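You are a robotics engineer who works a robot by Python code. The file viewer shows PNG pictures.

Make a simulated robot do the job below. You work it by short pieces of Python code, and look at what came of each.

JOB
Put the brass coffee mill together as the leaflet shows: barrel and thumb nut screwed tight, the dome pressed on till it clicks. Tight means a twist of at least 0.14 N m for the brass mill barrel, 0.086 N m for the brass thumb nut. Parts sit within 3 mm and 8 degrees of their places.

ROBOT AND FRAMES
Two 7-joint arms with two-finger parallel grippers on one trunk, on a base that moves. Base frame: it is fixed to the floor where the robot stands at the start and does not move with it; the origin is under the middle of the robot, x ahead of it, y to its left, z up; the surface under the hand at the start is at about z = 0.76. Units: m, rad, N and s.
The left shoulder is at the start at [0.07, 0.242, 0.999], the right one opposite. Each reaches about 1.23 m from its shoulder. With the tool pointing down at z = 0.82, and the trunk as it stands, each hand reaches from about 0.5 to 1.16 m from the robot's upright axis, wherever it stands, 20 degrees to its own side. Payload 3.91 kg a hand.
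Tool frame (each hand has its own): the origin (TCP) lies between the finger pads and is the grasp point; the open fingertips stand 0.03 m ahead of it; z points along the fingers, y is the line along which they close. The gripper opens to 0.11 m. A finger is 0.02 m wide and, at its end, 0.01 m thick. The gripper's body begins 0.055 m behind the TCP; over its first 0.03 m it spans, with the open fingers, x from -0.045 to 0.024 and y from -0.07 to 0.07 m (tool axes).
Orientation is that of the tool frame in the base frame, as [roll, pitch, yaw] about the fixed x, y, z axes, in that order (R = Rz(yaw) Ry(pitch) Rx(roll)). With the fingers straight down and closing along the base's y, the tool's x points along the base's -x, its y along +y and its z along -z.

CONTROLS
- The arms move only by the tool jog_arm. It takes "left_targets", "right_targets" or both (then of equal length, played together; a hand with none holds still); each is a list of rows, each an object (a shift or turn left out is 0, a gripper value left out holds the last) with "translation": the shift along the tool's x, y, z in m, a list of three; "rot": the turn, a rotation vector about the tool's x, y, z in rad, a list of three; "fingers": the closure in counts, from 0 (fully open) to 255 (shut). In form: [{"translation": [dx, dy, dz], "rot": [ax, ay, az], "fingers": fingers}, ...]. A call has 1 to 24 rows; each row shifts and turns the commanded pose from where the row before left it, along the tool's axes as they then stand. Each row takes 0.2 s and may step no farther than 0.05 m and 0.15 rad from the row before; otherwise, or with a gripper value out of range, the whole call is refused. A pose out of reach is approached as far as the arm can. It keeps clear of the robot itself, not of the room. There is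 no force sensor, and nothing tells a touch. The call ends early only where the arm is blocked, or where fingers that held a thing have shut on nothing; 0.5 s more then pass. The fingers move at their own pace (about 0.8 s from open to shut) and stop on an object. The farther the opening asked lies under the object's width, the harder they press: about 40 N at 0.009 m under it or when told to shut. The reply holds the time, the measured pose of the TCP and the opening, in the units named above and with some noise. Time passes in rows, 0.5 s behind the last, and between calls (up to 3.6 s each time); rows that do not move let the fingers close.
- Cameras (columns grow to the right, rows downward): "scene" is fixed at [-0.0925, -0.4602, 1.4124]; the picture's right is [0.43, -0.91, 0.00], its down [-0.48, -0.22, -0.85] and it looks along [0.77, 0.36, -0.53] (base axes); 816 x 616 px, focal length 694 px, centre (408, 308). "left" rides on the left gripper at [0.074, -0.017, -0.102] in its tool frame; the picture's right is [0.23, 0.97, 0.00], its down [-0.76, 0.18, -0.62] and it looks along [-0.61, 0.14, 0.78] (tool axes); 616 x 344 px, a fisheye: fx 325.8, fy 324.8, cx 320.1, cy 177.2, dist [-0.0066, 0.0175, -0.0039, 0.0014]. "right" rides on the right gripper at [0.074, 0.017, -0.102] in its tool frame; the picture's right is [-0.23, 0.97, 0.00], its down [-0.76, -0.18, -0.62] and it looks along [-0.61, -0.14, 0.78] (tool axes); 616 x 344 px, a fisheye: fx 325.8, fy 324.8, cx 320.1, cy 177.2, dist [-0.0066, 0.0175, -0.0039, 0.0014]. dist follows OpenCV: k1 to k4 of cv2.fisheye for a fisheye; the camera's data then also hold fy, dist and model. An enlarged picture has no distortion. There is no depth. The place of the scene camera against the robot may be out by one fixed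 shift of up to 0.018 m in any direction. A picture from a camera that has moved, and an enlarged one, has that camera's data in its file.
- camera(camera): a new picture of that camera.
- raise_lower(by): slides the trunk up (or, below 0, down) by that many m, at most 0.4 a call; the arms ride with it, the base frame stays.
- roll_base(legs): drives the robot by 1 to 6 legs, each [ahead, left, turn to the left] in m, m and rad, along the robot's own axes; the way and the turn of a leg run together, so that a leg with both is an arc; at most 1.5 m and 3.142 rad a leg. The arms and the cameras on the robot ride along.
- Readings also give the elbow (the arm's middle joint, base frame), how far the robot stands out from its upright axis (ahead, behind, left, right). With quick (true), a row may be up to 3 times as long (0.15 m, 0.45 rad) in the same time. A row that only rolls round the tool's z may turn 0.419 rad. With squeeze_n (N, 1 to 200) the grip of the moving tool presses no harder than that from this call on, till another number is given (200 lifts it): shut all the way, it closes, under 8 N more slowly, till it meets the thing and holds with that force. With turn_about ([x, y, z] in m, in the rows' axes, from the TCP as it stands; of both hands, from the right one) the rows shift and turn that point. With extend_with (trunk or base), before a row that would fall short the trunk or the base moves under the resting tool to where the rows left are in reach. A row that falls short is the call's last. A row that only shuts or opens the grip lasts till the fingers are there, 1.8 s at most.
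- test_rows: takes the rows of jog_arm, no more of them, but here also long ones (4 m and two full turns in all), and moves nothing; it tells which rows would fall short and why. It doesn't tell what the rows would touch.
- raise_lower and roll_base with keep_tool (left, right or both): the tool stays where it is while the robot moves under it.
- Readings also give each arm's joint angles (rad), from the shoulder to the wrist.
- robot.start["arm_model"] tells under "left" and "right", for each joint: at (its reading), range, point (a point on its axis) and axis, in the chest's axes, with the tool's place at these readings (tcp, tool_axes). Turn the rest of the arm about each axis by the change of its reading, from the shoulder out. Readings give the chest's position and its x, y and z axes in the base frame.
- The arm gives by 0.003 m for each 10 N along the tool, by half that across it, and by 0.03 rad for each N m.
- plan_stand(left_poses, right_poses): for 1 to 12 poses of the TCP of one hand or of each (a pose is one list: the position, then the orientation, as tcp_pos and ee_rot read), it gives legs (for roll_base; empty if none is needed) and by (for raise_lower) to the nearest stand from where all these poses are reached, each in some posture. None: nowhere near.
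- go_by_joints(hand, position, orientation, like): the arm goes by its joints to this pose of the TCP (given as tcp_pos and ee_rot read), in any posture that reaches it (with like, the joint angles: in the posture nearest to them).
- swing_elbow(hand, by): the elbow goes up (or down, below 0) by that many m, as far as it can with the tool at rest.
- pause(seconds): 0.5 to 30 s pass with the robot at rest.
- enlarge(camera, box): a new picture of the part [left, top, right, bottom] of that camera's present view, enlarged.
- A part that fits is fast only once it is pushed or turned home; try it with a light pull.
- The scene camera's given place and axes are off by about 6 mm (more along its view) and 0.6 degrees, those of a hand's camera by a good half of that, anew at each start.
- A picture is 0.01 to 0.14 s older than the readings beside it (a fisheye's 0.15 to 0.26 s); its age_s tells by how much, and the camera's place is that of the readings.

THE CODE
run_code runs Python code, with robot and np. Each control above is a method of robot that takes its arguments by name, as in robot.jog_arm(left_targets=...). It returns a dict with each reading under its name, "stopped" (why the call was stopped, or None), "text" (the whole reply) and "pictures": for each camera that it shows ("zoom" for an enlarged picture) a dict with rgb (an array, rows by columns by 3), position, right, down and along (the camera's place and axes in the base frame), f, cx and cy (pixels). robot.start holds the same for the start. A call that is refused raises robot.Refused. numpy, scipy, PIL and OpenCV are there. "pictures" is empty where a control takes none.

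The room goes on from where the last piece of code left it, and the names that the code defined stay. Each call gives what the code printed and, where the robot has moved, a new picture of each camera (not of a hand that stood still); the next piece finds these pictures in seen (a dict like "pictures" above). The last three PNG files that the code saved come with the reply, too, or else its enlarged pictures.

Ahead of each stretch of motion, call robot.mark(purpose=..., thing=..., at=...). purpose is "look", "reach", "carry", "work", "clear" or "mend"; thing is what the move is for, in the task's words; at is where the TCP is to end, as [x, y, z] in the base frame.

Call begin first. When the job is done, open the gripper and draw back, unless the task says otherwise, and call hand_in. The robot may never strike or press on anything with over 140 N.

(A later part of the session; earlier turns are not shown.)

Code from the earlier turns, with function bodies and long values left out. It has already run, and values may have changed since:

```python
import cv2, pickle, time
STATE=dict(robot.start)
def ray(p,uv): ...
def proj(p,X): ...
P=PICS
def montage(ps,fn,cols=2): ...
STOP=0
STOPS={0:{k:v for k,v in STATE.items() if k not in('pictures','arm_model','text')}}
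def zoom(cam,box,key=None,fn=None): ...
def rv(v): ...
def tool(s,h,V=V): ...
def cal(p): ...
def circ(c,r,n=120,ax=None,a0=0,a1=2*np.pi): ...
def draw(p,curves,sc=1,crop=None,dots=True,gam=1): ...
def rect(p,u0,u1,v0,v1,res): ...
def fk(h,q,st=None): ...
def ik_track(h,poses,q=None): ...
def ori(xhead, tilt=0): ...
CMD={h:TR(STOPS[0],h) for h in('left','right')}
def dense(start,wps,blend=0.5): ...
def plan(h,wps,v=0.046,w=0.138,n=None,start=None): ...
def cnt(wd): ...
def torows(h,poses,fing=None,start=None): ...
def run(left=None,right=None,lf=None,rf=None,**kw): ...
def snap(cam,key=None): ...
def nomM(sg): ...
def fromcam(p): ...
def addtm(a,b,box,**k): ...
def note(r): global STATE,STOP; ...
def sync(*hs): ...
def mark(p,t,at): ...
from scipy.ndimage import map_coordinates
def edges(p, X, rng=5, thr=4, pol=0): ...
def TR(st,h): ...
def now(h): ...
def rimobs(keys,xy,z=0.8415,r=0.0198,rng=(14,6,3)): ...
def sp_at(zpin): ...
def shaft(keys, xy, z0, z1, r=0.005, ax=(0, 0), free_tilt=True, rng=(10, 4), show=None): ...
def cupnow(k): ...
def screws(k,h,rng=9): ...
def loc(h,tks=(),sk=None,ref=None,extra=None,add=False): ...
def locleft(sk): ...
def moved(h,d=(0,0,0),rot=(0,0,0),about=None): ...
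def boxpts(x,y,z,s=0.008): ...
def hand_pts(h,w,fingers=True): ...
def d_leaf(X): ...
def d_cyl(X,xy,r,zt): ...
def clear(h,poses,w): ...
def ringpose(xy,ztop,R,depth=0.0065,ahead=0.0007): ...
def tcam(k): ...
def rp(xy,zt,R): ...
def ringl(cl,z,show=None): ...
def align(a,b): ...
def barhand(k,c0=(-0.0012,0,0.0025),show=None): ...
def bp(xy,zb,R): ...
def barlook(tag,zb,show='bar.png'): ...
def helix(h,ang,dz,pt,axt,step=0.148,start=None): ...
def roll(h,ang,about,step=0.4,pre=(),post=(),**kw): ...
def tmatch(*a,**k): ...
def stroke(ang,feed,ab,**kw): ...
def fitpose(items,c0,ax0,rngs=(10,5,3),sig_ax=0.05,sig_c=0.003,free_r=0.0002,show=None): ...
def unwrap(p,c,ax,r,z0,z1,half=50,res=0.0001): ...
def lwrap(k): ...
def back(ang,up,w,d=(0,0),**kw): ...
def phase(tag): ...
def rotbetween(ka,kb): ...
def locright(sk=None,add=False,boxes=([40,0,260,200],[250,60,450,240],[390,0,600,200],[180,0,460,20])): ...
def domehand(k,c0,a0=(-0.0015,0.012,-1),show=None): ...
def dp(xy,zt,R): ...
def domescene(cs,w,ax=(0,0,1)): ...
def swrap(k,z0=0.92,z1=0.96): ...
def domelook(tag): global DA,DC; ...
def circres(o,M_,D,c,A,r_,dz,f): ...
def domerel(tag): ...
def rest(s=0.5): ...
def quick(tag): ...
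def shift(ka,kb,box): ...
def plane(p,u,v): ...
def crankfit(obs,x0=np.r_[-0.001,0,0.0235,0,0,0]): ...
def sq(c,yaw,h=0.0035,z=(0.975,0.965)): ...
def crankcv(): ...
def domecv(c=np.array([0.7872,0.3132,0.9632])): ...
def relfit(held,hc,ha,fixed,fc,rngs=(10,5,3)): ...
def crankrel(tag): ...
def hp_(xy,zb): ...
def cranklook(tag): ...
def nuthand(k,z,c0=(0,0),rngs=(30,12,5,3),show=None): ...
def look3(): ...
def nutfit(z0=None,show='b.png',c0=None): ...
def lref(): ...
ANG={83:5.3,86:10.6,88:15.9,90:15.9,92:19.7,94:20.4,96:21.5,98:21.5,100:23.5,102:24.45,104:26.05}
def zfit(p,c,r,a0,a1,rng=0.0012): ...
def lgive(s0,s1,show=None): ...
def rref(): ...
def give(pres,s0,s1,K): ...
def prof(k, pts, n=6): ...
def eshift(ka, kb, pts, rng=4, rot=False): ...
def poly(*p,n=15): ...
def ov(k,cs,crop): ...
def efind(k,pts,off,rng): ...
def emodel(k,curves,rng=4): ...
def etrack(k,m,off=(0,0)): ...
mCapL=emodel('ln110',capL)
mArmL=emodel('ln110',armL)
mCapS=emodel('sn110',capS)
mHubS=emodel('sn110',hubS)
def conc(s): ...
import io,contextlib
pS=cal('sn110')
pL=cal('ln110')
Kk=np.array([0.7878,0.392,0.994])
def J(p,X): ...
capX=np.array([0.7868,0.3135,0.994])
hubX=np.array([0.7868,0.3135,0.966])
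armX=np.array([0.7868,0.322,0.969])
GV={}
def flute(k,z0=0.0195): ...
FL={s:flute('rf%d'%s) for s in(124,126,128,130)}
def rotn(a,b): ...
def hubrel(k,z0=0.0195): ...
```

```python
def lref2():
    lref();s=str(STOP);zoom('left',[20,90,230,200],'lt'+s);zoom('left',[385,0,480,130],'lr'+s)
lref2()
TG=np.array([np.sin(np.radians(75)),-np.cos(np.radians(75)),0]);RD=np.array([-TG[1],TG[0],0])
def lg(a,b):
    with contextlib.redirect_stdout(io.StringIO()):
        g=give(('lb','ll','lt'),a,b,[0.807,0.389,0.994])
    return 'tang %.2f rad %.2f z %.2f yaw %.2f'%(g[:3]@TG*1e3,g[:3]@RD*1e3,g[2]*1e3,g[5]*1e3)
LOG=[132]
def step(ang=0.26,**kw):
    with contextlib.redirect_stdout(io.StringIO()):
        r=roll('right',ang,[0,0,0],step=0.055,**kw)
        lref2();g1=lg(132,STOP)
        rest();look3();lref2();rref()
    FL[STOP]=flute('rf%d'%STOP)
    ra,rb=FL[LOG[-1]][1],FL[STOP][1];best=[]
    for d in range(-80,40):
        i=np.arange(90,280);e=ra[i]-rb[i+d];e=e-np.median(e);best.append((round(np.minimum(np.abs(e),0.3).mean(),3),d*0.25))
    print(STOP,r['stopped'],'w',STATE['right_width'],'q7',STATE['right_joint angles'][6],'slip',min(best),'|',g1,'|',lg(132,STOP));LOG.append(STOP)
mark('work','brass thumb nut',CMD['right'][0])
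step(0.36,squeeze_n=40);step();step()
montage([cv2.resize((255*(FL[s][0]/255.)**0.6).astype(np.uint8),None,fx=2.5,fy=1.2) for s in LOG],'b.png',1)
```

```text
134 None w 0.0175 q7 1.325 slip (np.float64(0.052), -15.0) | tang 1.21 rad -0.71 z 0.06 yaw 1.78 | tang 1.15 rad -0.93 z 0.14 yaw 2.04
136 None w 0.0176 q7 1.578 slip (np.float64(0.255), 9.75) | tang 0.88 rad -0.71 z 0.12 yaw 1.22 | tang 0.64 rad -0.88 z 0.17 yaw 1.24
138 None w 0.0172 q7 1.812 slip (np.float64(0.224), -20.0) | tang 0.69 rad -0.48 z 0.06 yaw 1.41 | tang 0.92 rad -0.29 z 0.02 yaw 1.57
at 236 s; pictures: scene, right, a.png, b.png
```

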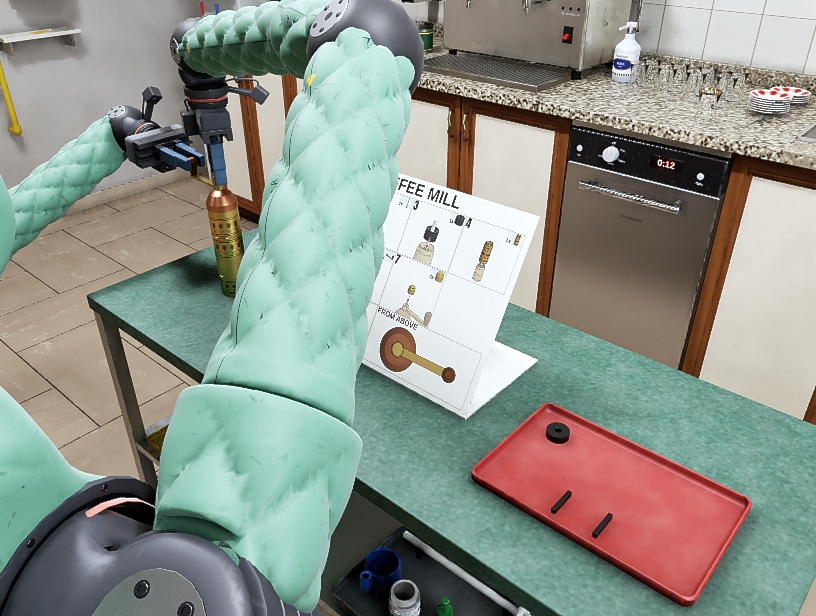

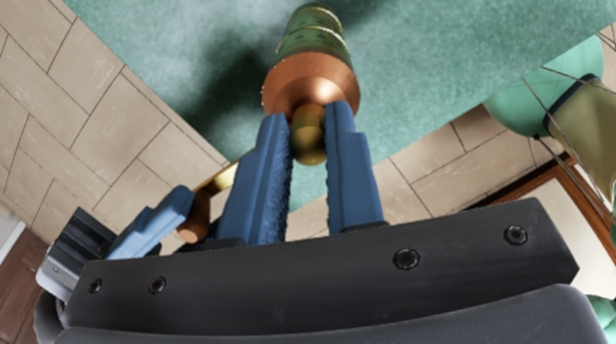

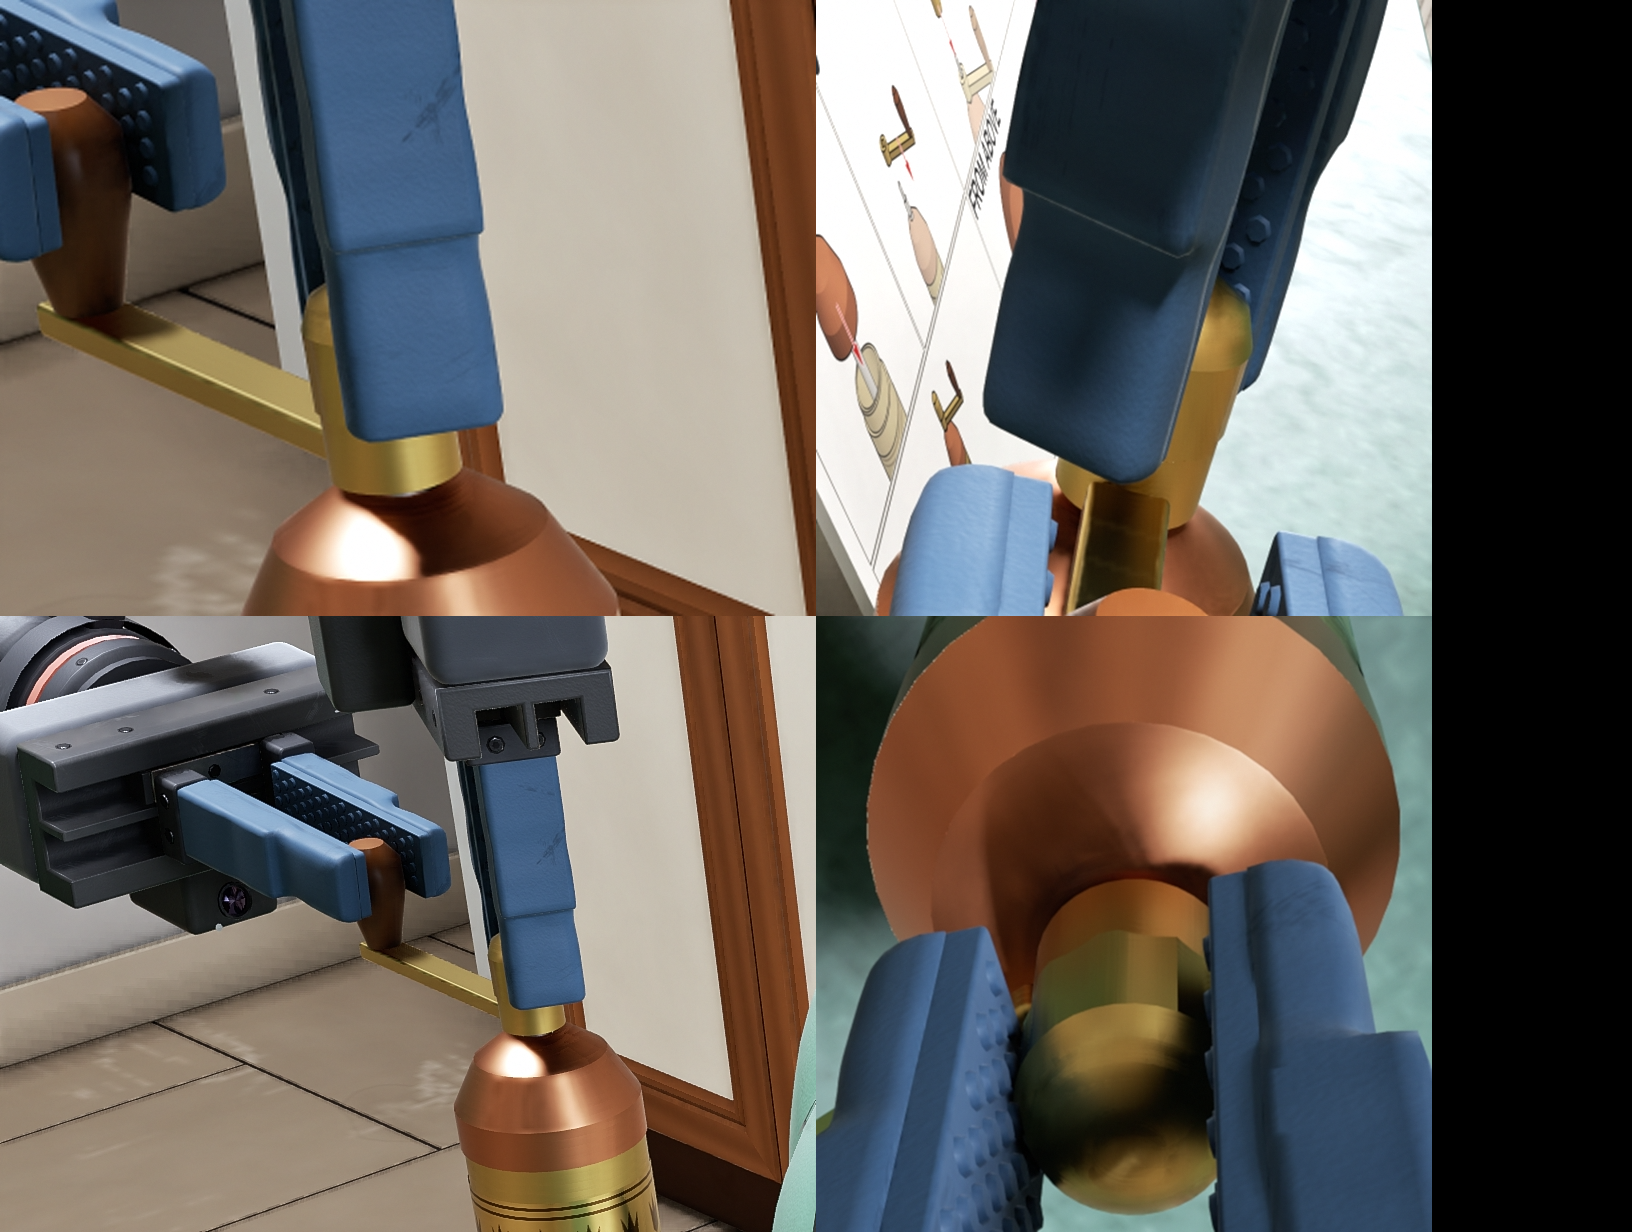

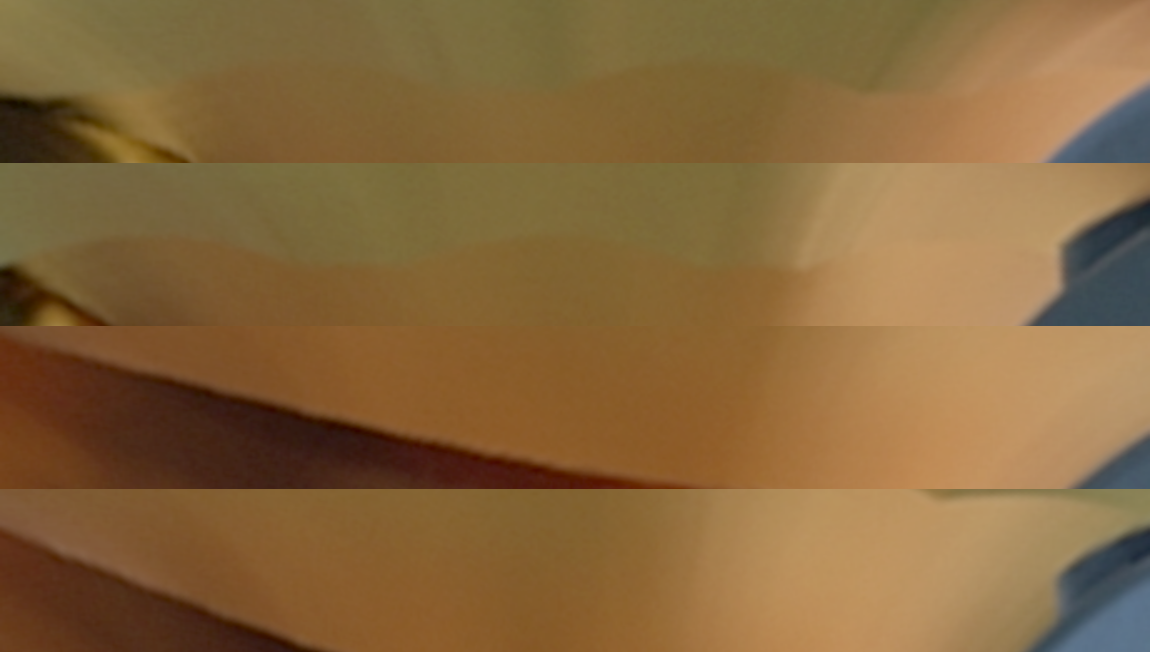

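```python
def nutc(k,z0=0.0195):
    c=tcam(k);im=cv2.GaussianBlur(c['rgb'].astype(np.float32),(0,0),1.2);best=[]
    for x in np.arange(-0.006,0.0035,0.0001):
        for y in (-0.0003,-0.0001,0.0001):
            v=[]
            for r_ in (0.0092,0.0096):
                u=proj(c,circ([x,y,z0],r_,40,None,np.radians(-45),np.radians(60)));v.append(np.array([map_coordinates(im[...,j],[u[:,1],u[:,0]],order=1) for j in range(3)]))
            best.append((np.median(np.linalg.norm(v[0]-v[1],axis=0)),x,y))
    _,x,y=max(best)
    with contextlib.redirect_stdout(io.StringIO()):
        return fitpose([(c,0.0094,0,110,250,0)],np.r_[x,y,z0],[0,0,-1.],rngs=(8,5,3),sig_ax=1e-5,free_r=1e-6,sig_c=np.array([0.003,0.003,0.000001]))[0]
def flute(k):
    c=tcam(k);cc=nutc(k)
    A=np.radians(np.arange(-45,70,0.25));Rr=np.arange(0.0078,0.0105,0.00002)
    a,r=np.meshgrid(A,Rr);X=np.c_[(r*np.cos(a)).ravel(),(r*np.sin(a)).ravel(),0*a.ravel()]+cc+[0,0,0.012]
    uv=proj(c,X).reshape(a.shape+(2,)).astype(np.float32);im=cv2.remap(c['rgb'],uv[...,0],uv[...,1],cv2.INTER_CUBIC)
    f=cv2.GaussianBlur(im.astype(np.float32),(0,0),3);q=np.log(f[...,0]+5)-np.log(f[...,1]+5);g=np.gradient(q,axis=0)
    return im,Rr[g.argmax(0)]*1e3,cc
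def relang(s,guess):
    FL[s]=flute('rf%d'%s);ra,rb=FL[126][1],FL[s][1];best=[]
    for d in range(int(guess*4)-60,int(guess*4)+60):
        i=np.arange(60,330);ok=(i+d>=40)&(i+d<330);e=ra[i[ok]]-rb[i[ok]+d];e=e-np.median(e);best.append((round(np.minimum(np.abs(e),0.3).mean(),3),d*0.25))
    q,d=min(best);t,R=tool(s,'right');tl,Rl=tool(s,'left');k=tl+Rl@[0,0,0.0165]-(t+R@FL[s][2])
    nut=np.degrees(np.arctan2(R[1,0],R[0,0]))-d;cr=np.degrees(np.arctan2(k[1],k[0]))
    print(s,'in hand',d,'q',q,'xy',(FL[s][2][:2]*1e3).round(1),'nut',round(nut,1),'crank',round(cr,1),'nut-crank',round(nut-cr,1),'w',STOPS[s]['right_width']);return d
for s,g in((124,0),(126,0),(128,5),(130,13),(132,21),(134,6),(136,-9),(138,-24)): relang(s,g)
montage([cv2.resize((255*(FL[s][0]/255.)**0.6).astype(np.uint8),None,fx=2.5,fy=1.2) for s in (126,134,136,138)],'b.png',1)
zoom('scene',[150,140,330,310],'sm138')
montage([draw(P[k],[],2,[260,100,480,600]) for k in('sm94','sm138')],'a.png')
print('base',shift('sm94','sm138',[335,490,390,575]),'top',shift('sm94','sm138',[285,200,380,300]))
for s in(134,136,138): print(s,lg(132,s),lgive(130,s)[:3]@TG*1e3)
```

```text
124 in hand 0.25 q 0.04 xy [ 0.1 -0.1] nut 1.1 crank 89.1 nut-crank -88.0 w 0.0177
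126 in hand 0.0 q 0.0 xy [ 0.  -0.1] nut 1.0 crank 89.3 nut-crank -88.3 w 0.0184
128 in hand 5.0 q 0.029 xy [ 0.1 -0.2] nut -4.2 crank 82.7 nut-crank -86.9 w 0.0179
130 in hand 12.75 q 0.027 xy [ 1.  -0.1] nut -11.9 crank 75.2 nut-crank -87.1 w 0.018
132 in hand 20.25 q 0.032 xy [ 1.5 -0.1] nut -10.9 crank 75.6 nut-crank -86.5 w 0.0174
134 in hand 4.75 q 0.027 xy [-0.8 -0.2] nut -15.4 crank 72.3 nut-crank -87.7 w 0.0175
136 in hand -10.0 q 0.024 xy [-3.  -0.2] nut -15.8 crank 71.8 nut-crank -87.6 w 0.0176
138 in hand -23.75 q 0.028 xy [-3.5 -0.3] nut -16.8 crank 71.6 nut-crank -88.5 w 0.0172
base [-0.5825  0.2483] top [-4.0188  1.0208]
130 134 knob shift mm [ 0.776 -0.873  0.13 ] rot mrad [-0.91 -0.8   2.91] n 221 270 mad 0.27
134 tang 1.15 rad -0.93 z 0.14 yaw 2.04 0.9753370169041198
130 136 knob shift mm [ 0.269 -0.65   0.178] rot mrad [-0.89 -1.08  2.13] n 222 270 mad 0.29
136 tang 0.64 rad -0.88 z 0.17 yaw 1.24 0.428217390281761
130 138 knob shift mm [ 0.713 -0.203 -0.011] rot mrad [-0.66 -0.17  2.42] n 222 270 mad 0.28
138 tang 0.92 rad -0.29 z 0.02 yaw 1.57 0.7415784207874833
at 236 s; pictures: b.png, a.png
```

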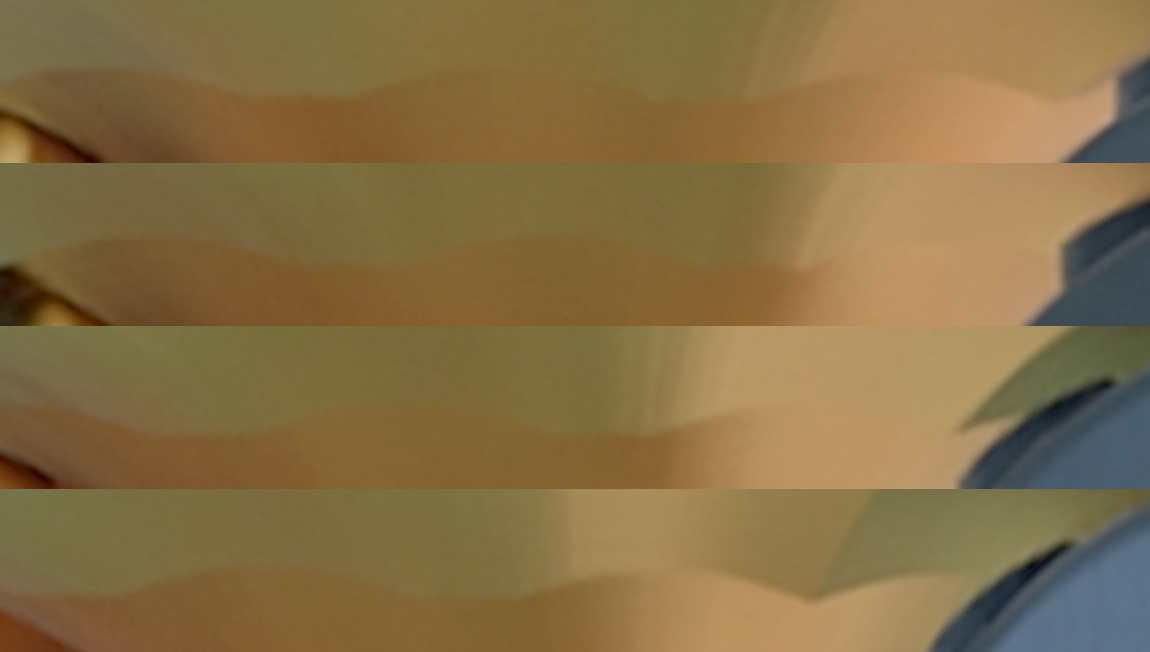

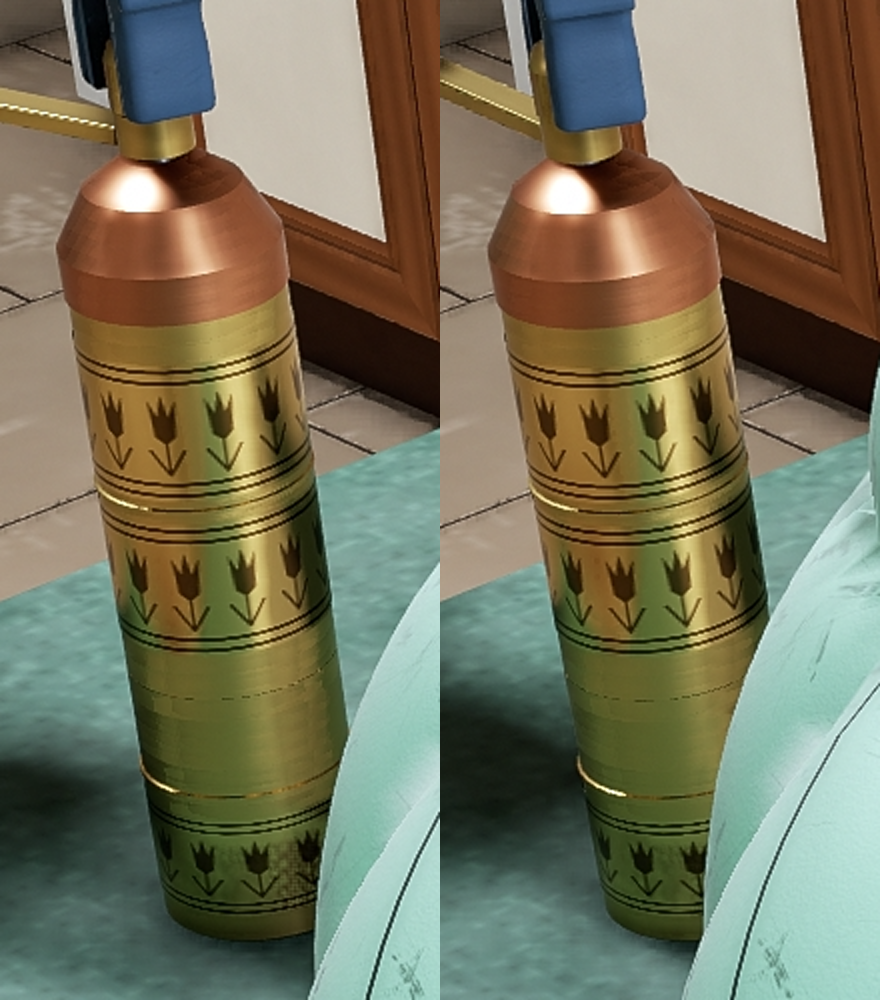

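```python
mark('work','crank',CMD['right'][0])
roll('right',-0.2,[0,0,0],step=0.055)
rest();look3();lref2();rref()
relang(STOP,-20);print(lg(132,STOP))
def hubrel(k):
    c=tcam(k);cc=nutc(k)
    with contextlib.redirect_stdout(io.StringIO()):
        hh=fitpose([(c,0.009,0,115,225,0)],cc+[0,0,0.022],[0,0,-1.],rngs=(10,5,3),sig_ax=1e-5,free_r=1e-6,sig_c=np.array([0.003,0.003,0.000001]))[0]
    print(k,'nut',(cc[:2]*1e3).round(2),'hub-nut mm',((hh-cc)[:2]*1e3).round(2))
for s in(134,136,138,STOP): hubrel('rf%d'%s)
```

```text
stop 139 t 237.6 stopped: None chest [0.01, 0.0062, 0.9987] [0.0106, 0.0056, 0.9999]
  left [0.8107 0.405  0.9958] err mm [-2.7 -1.1  1.1] rot mrad [2. 0. 0.] w 0.0174 q [ 1.03  0.9  -0.61  1.38  2.61 -1.64  1.97] elbow [0.39 0.65 0.84]
  right [0.7875 0.3122 1.0062] err mm [-0.3 -0.1  0.9] rot mrad [ -0.  -1. -12.] w 0.0173 q [ 2.12 -0.15 -1.98  1.14 -0.87  1.4   1.64] elbow [ 0.53 -0.13  1.26]
["right joints allow a turn about the tool's z of: [1.571, -4.712]"]
stop 140 t 238.1 stopped: None chest [0.0099, 0.0062, 0.9987] [0.0105, 0.0056, 0.9999]
  left [0.8106 0.4049 0.9958] err mm [-2.8 -1.2  1.1] rot mrad [2. 0. 0.] w 0.0174 q [ 1.03  0.9  -0.61  1.38  2.61 -1.64  1.97] elbow [0.39 0.65 0.84]
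  right [0.7875 0.3121 1.0062] err mm [-0.3 -0.2  0.9] rot mrad [  0.  -1. -11.] w 0.0173 q [ 2.12 -0.15 -1.98  1.14 -0.87  1.4   1.64] elbow [ 0.53 -0.13  1.27]
140 in hand -17.75 q 0.028 xy [-2.5 -0.2] nut -12.4 crank 74.5 nut-crank -86.9 w 0.0173
tang -0.54 rad -0.97 z -0.02 yaw -1.29
rf134 nut [-0.85 -0.18] hub-nut mm [0.16 0.13]
rf136 nut [-2.99 -0.17] hub-nut mm [0.33 0.05]
rf138 nut [-3.52 -0.28] hub-nut mm [0.35 0.14]
rf140 nut [-2.52 -0.25] hub-nut mm [0.06 0.15]
at 238 s; pictures: scene, right, a.png
```

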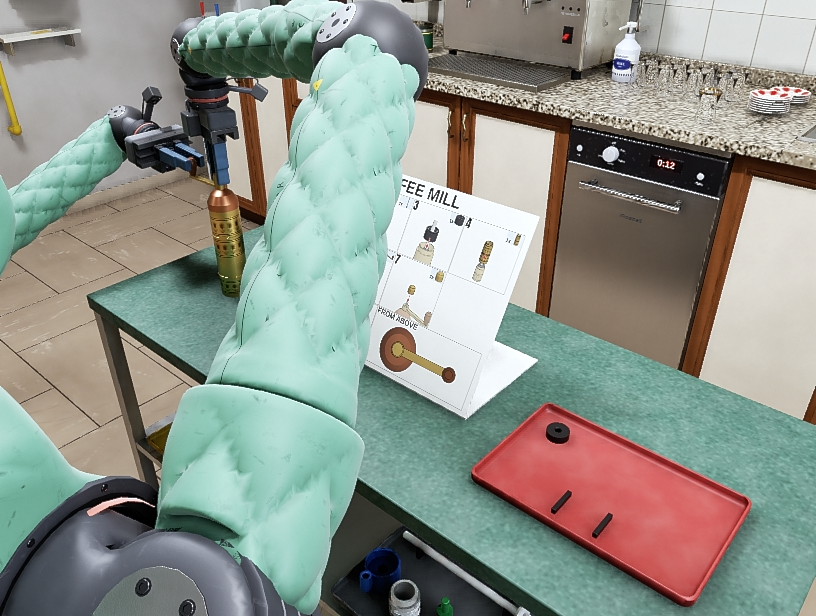

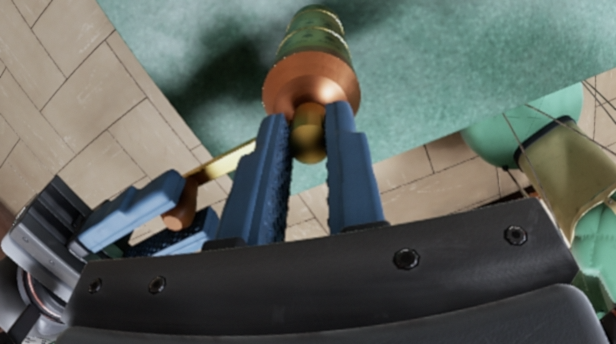

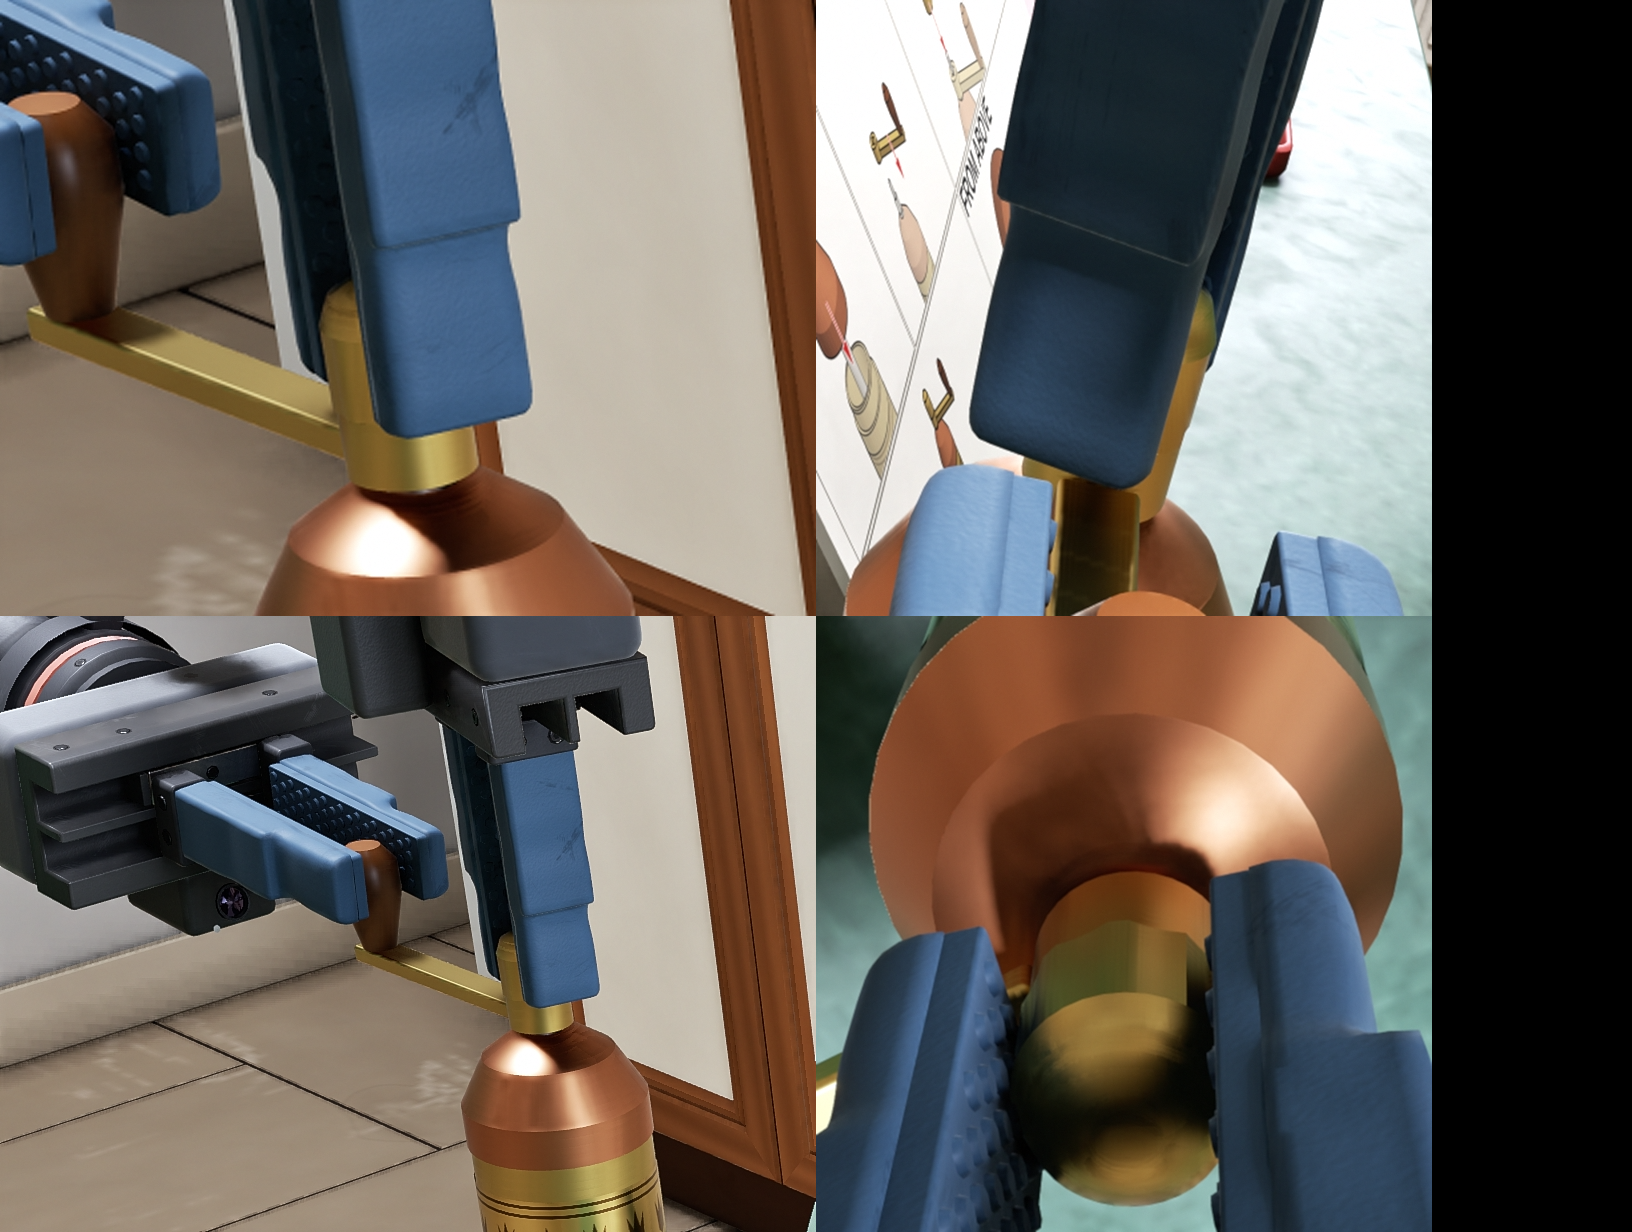

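```python
def ortho(p,c,z,half=0.006,res=0.00002,ax=None):
    g=np.arange(-half,half,res);x,y=np.meshgrid(g,-g);X=np.c_[x.ravel(),y.ravel(),0*x.ravel()]
    if ax is not None: X=X@align([0,0,1],ax).T
    uv=proj(p,X+[c[0],c[1],z]).reshape(x.shape+(2,)).astype(np.float32);im=cv2.remap(p['rgb'],uv[...,0],uv[...,1],cv2.INTER_CUBIC)
    return (255*(im/255.)**0.7).astype(np.uint8)
axd=np.array([0,0.095,1]);axd/=np.linalg.norm(axd)
o,d=ray(cal('rn72'),(366,209));c=o+d*((0.9757-o[2])/d[2]);A_=ortho(cal('rn72'),c,0.9757,ax=axd)
o,d=ray(cal('ln72'),(311,440));c=o+d*((0.9757-o[2])/d[2]);B_=ortho(cal('ln72'),c,0.9757,ax=axd)
montage([A_,B_],'a.png')
print([k for k in P if P[k]['stop'] in range(44,60) and k[0] in 'rl' and 'T' not in k and '@' not in k])
montage([P[k] for k in('r55','r57','r59')],'b.png',3)
```

```text
['r44', 'rb44', 'r45', 'r46', 'r47', 'r48', 'r49', 'r49k', 'r50', 'r51', 'r51k', 'r52', 'r52k', 'r53', 'r53k', 'r55', 'r55k', 'r57', 'r57k', 'r59', 'r59k']
at 238 s; pictures: a.png, b.png
```

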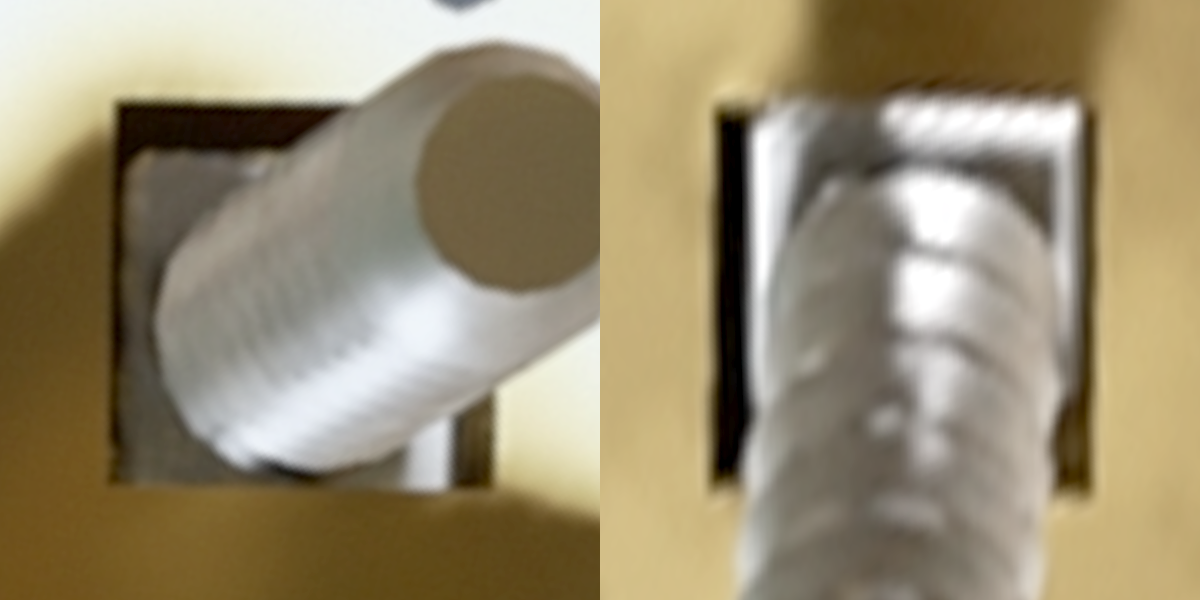

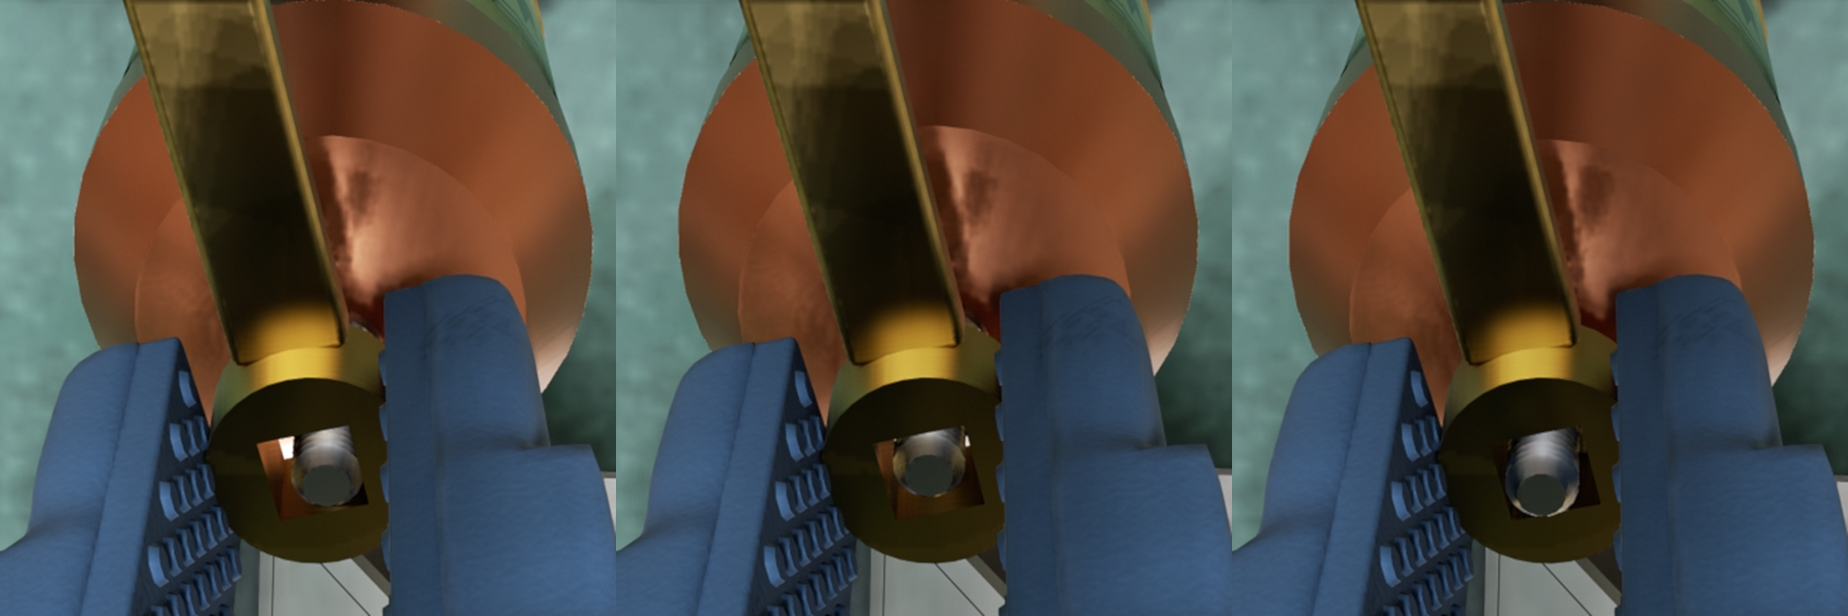

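```python
ks=[k for k in P if P[k]['stop'] in range(36,52) and k[0] in 'r' and 'T' not in k and '@' not in k]
print(ks)
ims=[]
for k in ks:
    im=cv2.resize(P[k]['rgb'],(400,400));cv2.putText(im,k,(5,25),0,0.9,(255,255,0),2);ims.append(im)
montage(ims,'a.png',5)
print([k for k in P if P[k]['stop']<36 and k[0] in 'rl' and 'T' not in k and '@' not in k])
```

```text
['r36', 'r37', 'r38', 'rb38', 'r39', 'rb39', 'r40', 'rb40', 'r41', 'rb41', 'r42', 'r43', 'rb43', 'r44', 'rb44', 'r45', 'r46', 'r47', 'r48', 'r49', 'r49k', 'r50', 'r51', 'r51k']
['r0_ring', 'r0_sptop', 'r0_barrel', 'l0_cup', 'r0_fA', 'r0_fB', 'l0_fA', 'l0_fB', 'l0_leaf', 'l0_leaf2', 'l1_cup', 'l1_wide', 'l2_cup', 'l3_cup', 'l4_cup', 'r5_sp', 'r5_tray', 'r6_sp', 'r7_sp', 'r8_cup', 'l8_up', 'l8_cup', 'r8_top', 'l9_cup', 'l10_cup', 'r10_top', 'l11_cup', 'r11_top', 'r12_ring', 'r12_crank', 'r12_dome', 'r13_ring', 'r15_ring', 'r16_ring', 'l16_cup', 'l17_cup', 'r17_ring', 'l18_cup', 'r18_ring', 'l19_cup', 'r20_bar', 'r20_crank', 'l20_cup', 'r21_bar', 'r22_bar', 'l23', 'r23', 'l24', 'r24', 'l25', 'r25', 'l26', 'r26', 'l27', 'r27', 'r28', 'l29', 'r29', 'l28', 'l31', 'r31', 'l33', 'r33', 'lfar33', 'l34', 'r34', 'lfar34', 'l35', 'lfar35', 'r35']
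at 238 s; pictures: a.png
```

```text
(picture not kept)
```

```python
p=cal('r48')
cd,ad=fitpose([(p,0.019,-0.0069,0,360,0),(p,0.0268,-0.021,0,360,0)],[0.7872,0.3132,0.9632],[0,0,1.],rngs=(14,6,3),sig_ax=0.003,sig_c=np.array([0.003,0.003,0.0005]))
o,d=ray(p,(292*616/616,492));c=o+d*((0.9858-o[2])/d[2]);print(c)
ims=[ortho(p,c,z,half=0.007) for z in(0.9745,0.9652)]
for im in ims:
    for v in(175,525): im[v,::8]=(0,255,255);im[::8,v]=(0,255,255)
montage(ims,'a.png')
montage([draw(p,[],5,[240,350,360,520],gam=0.7)],'b.png',1)
```

```text
centre [0.787  0.3131 0.9632] axis [-0.0004  0.0012  1.    ] dr mm [0.   0.05] inl 0.91 [67, 65]
[0.7872 0.3133 0.9858]
at 238 s; pictures: a.png, b.png
```

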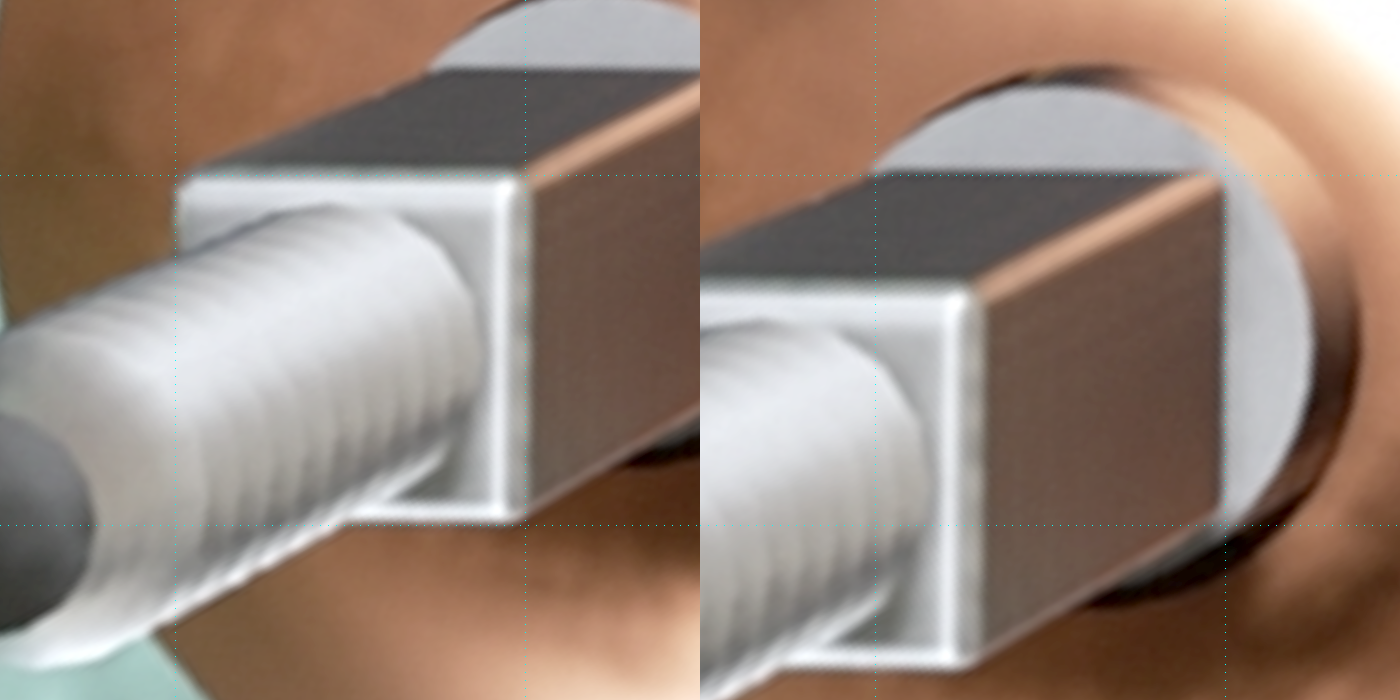

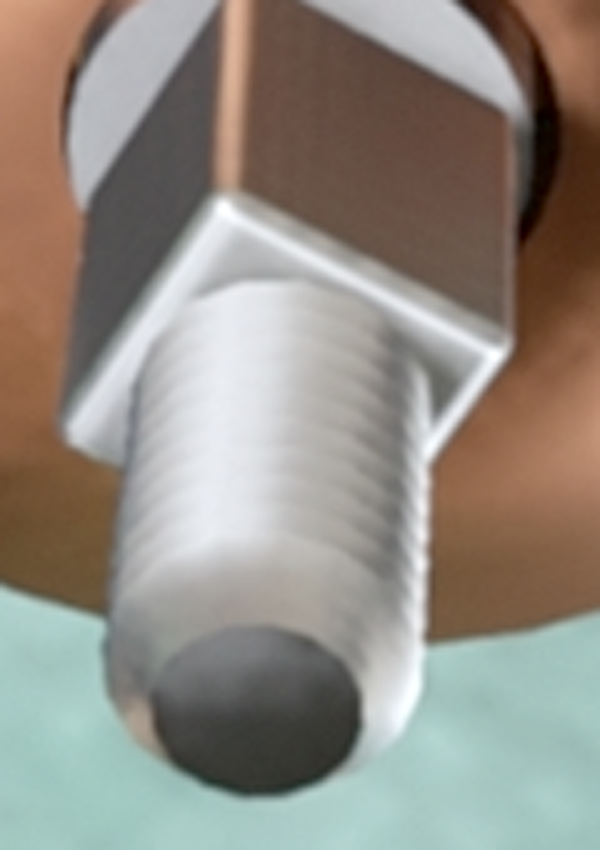

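```python
mark('work','brass thumb nut',CMD['right'][0])
roll('right',0.15,[0,0,0],step=0.055)
rest();lref2();rref();relang(STOP,-20);print(lg(132,STOP));SL=STOP
mark('clear','brass thumb nut',CMD['right'][0])
r=robot.jog_arm(right_targets=[{'fingers':cnt(0.06)}]);note(r)
rest();look3();lref2();rref()
print('load before release:',lg(STOP,SL));relang(STOP,-20)
# retreat plan
tr,Rr=CMD['right'];tl,Rl=CMD['left']
wr=[(tr+[0,0,0.07],Rr,0.03),([0.71,0.19,1.12],rv([0,0,0.3])@Rr)]
wl=[(tl-Rl[:,2]*0.06,Rl,0.025),([0.79,0.54,1.01],rv([0,0,0.25])@Rl)]
n=max(len(plan('right',wr,v=0.04)),len(plan('left',wl,v=0.04)))
pr=plan('right',wr,n=n);pl=plan('left',wl,n=n)
print(robot.test_rows(left_targets=torows('left',pl),right_targets=torows('right',pr))['text'])
clear('right',pr,0.06);clear('left',pl,0.05)
print([p[0].round(3) for p in pr],[p[0].round(3) for p in pl])
```

```text
stop 141 t 239.0 stopped: None chest [0.0096, 0.006, 0.9988] [0.0102, 0.0054, 0.9999]
  left [0.8116 0.4053 0.9967] err mm [-1.7 -0.9  2. ] rot mrad [1. 1. 1.] w 0.0174 q [ 1.03  0.9  -0.61  1.38  2.61 -1.64  1.97] elbow [0.39 0.65 0.84]
  right [0.7857 0.3133 1.0054] err mm [-2.   1.   0.1] rot mrad [-1. -3. 10.] w 0.0171 q [ 2.13 -0.16 -2.    1.14 -0.85  1.39  1.76] elbow [ 0.53 -0.13  1.27]
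["right joints allow a turn about the tool's z of: [1.396, -4.887]"]
stop 142 t 239.5 stopped: None chest [0.0097, 0.006, 0.9987] [0.0103, 0.0054, 0.9999]
  left [0.8116 0.4051 0.9966] err mm [-1.7 -1.1  1.9] rot mrad [1. 1. 2.] w 0.0174 q [ 1.03  0.9  -0.61  1.38  2.61 -1.64  1.97] elbow [0.39 0.65 0.84]
  right [0.786  0.3131 1.0053] err mm [-1.7  0.8  0. ] rot mrad [-0. -2.  7.] w 0.0171 q [ 2.13 -0.16 -2.    1.14 -0.85  1.39  1.77] elbow [ 0.53 -0.13  1.27]
142 in hand -23.0 q 0.025 xy [-1.9 -0.3] nut -14.7 crank 73.1 nut-crank -87.8 w 0.0171
tang 0.71 rad -1.02 z -0.01 yaw 0.66
stop 143 t 240.3 stopped: None chest [0.0098, 0.0061, 0.9987] [0.0105, 0.0055, 0.9999]
  left [0.8117 0.4057 0.9965] err mm [-1.7 -0.5  1.8] rot mrad [2. 1. 2.] w 0.0174 q [ 1.03  0.9  -0.61  1.38  2.61 -1.64  1.97] elbow [0.39 0.65 0.84]
  right [0.786  0.3114 1.0052] err mm [-1.8 -0.9 -0.1] rot mrad [-3.  1.  0.] w 0.0604 q [ 2.13 -0.16 -2.    1.14 -0.85  1.39  1.77] elbow [ 0.53 -0.13  1.27]
stop 144 t 240.8 stopped: None chest [0.0098, 0.0061, 0.9987] [0.0105, 0.0055, 0.9999]
  left [0.8117 0.4056 0.9966] err mm [-1.7 -0.5  1.9] rot mrad [3. 1. 2.] w 0.0174 q [ 1.03  0.9  -0.61  1.38  2.61 -1.64  1.97] elbow [0.39 0.65 0.84]
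  right [0.7859 0.3114 1.0053] err mm [-1.8 -0.9  0. ] rot mrad [-3.  1.  0.] w 0.0604 q [ 2.13 -0.16 -2.    1.14 -0.85  1.39  1.77] elbow [ 0.53 -0.13  1.27]
load before release: tang 0.21 rad -0.51 z 0.13 yaw -0.68
144 in hand -24.25 q 0.024 xy [-1.5 -0.8] nut -13.8 crank 73.8 nut-crank -87.6 w 0.0604
every row is in reach
{'leaf': (130, 0), 'arm-leaf': (193, 0), 'table': (229, 0), 'other': (22, 0), '-ikerr': (0, 3), 'spindle': (25, 0), 'mill': (26, 0), 'knob2': (37, 0), 'stand': (463, 0)} q [ 2.27  0.12 -1.9   1.45 -0.85  1.46  1.54] n 8
{'leaf': (220, 0), 'arm-leaf': (387, 0), 'table': (195, 0), 'other': (36, 0), '-ikerr': (0, 5), 'spindle': (75, 0), 'mill': (57, 0), 'knob2': (0, 0), 'stand': (760, 0)} q [ 0.97  1.06 -0.55  1.32  2.63 -1.58  1.94] n 8
[array([0.788, 0.312, 1.019]), array([0.788, 0.312, 1.047]), array([0.78 , 0.301, 1.077]), array([0.763, 0.274, 1.089]), array([0.745, 0.246, 1.1  ]), array([0.728, 0.218, 1.11 ]), array([0.716, 0.199, 1.117]), array([0.71, 0.19, 1.12])] [array([0.816, 0.415, 0.996]), array([0.821, 0.433, 0.997]), array([0.825, 0.456, 0.999]), array([0.821, 0.478, 1.002]), array([0.811, 0.498, 1.004]), array([0.801, 0.519, 1.007]), array([0.794, 0.533, 1.009]), array([0.79, 0.54, 1.01])]
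at 241 s; pictures: scene, right, a.png
```

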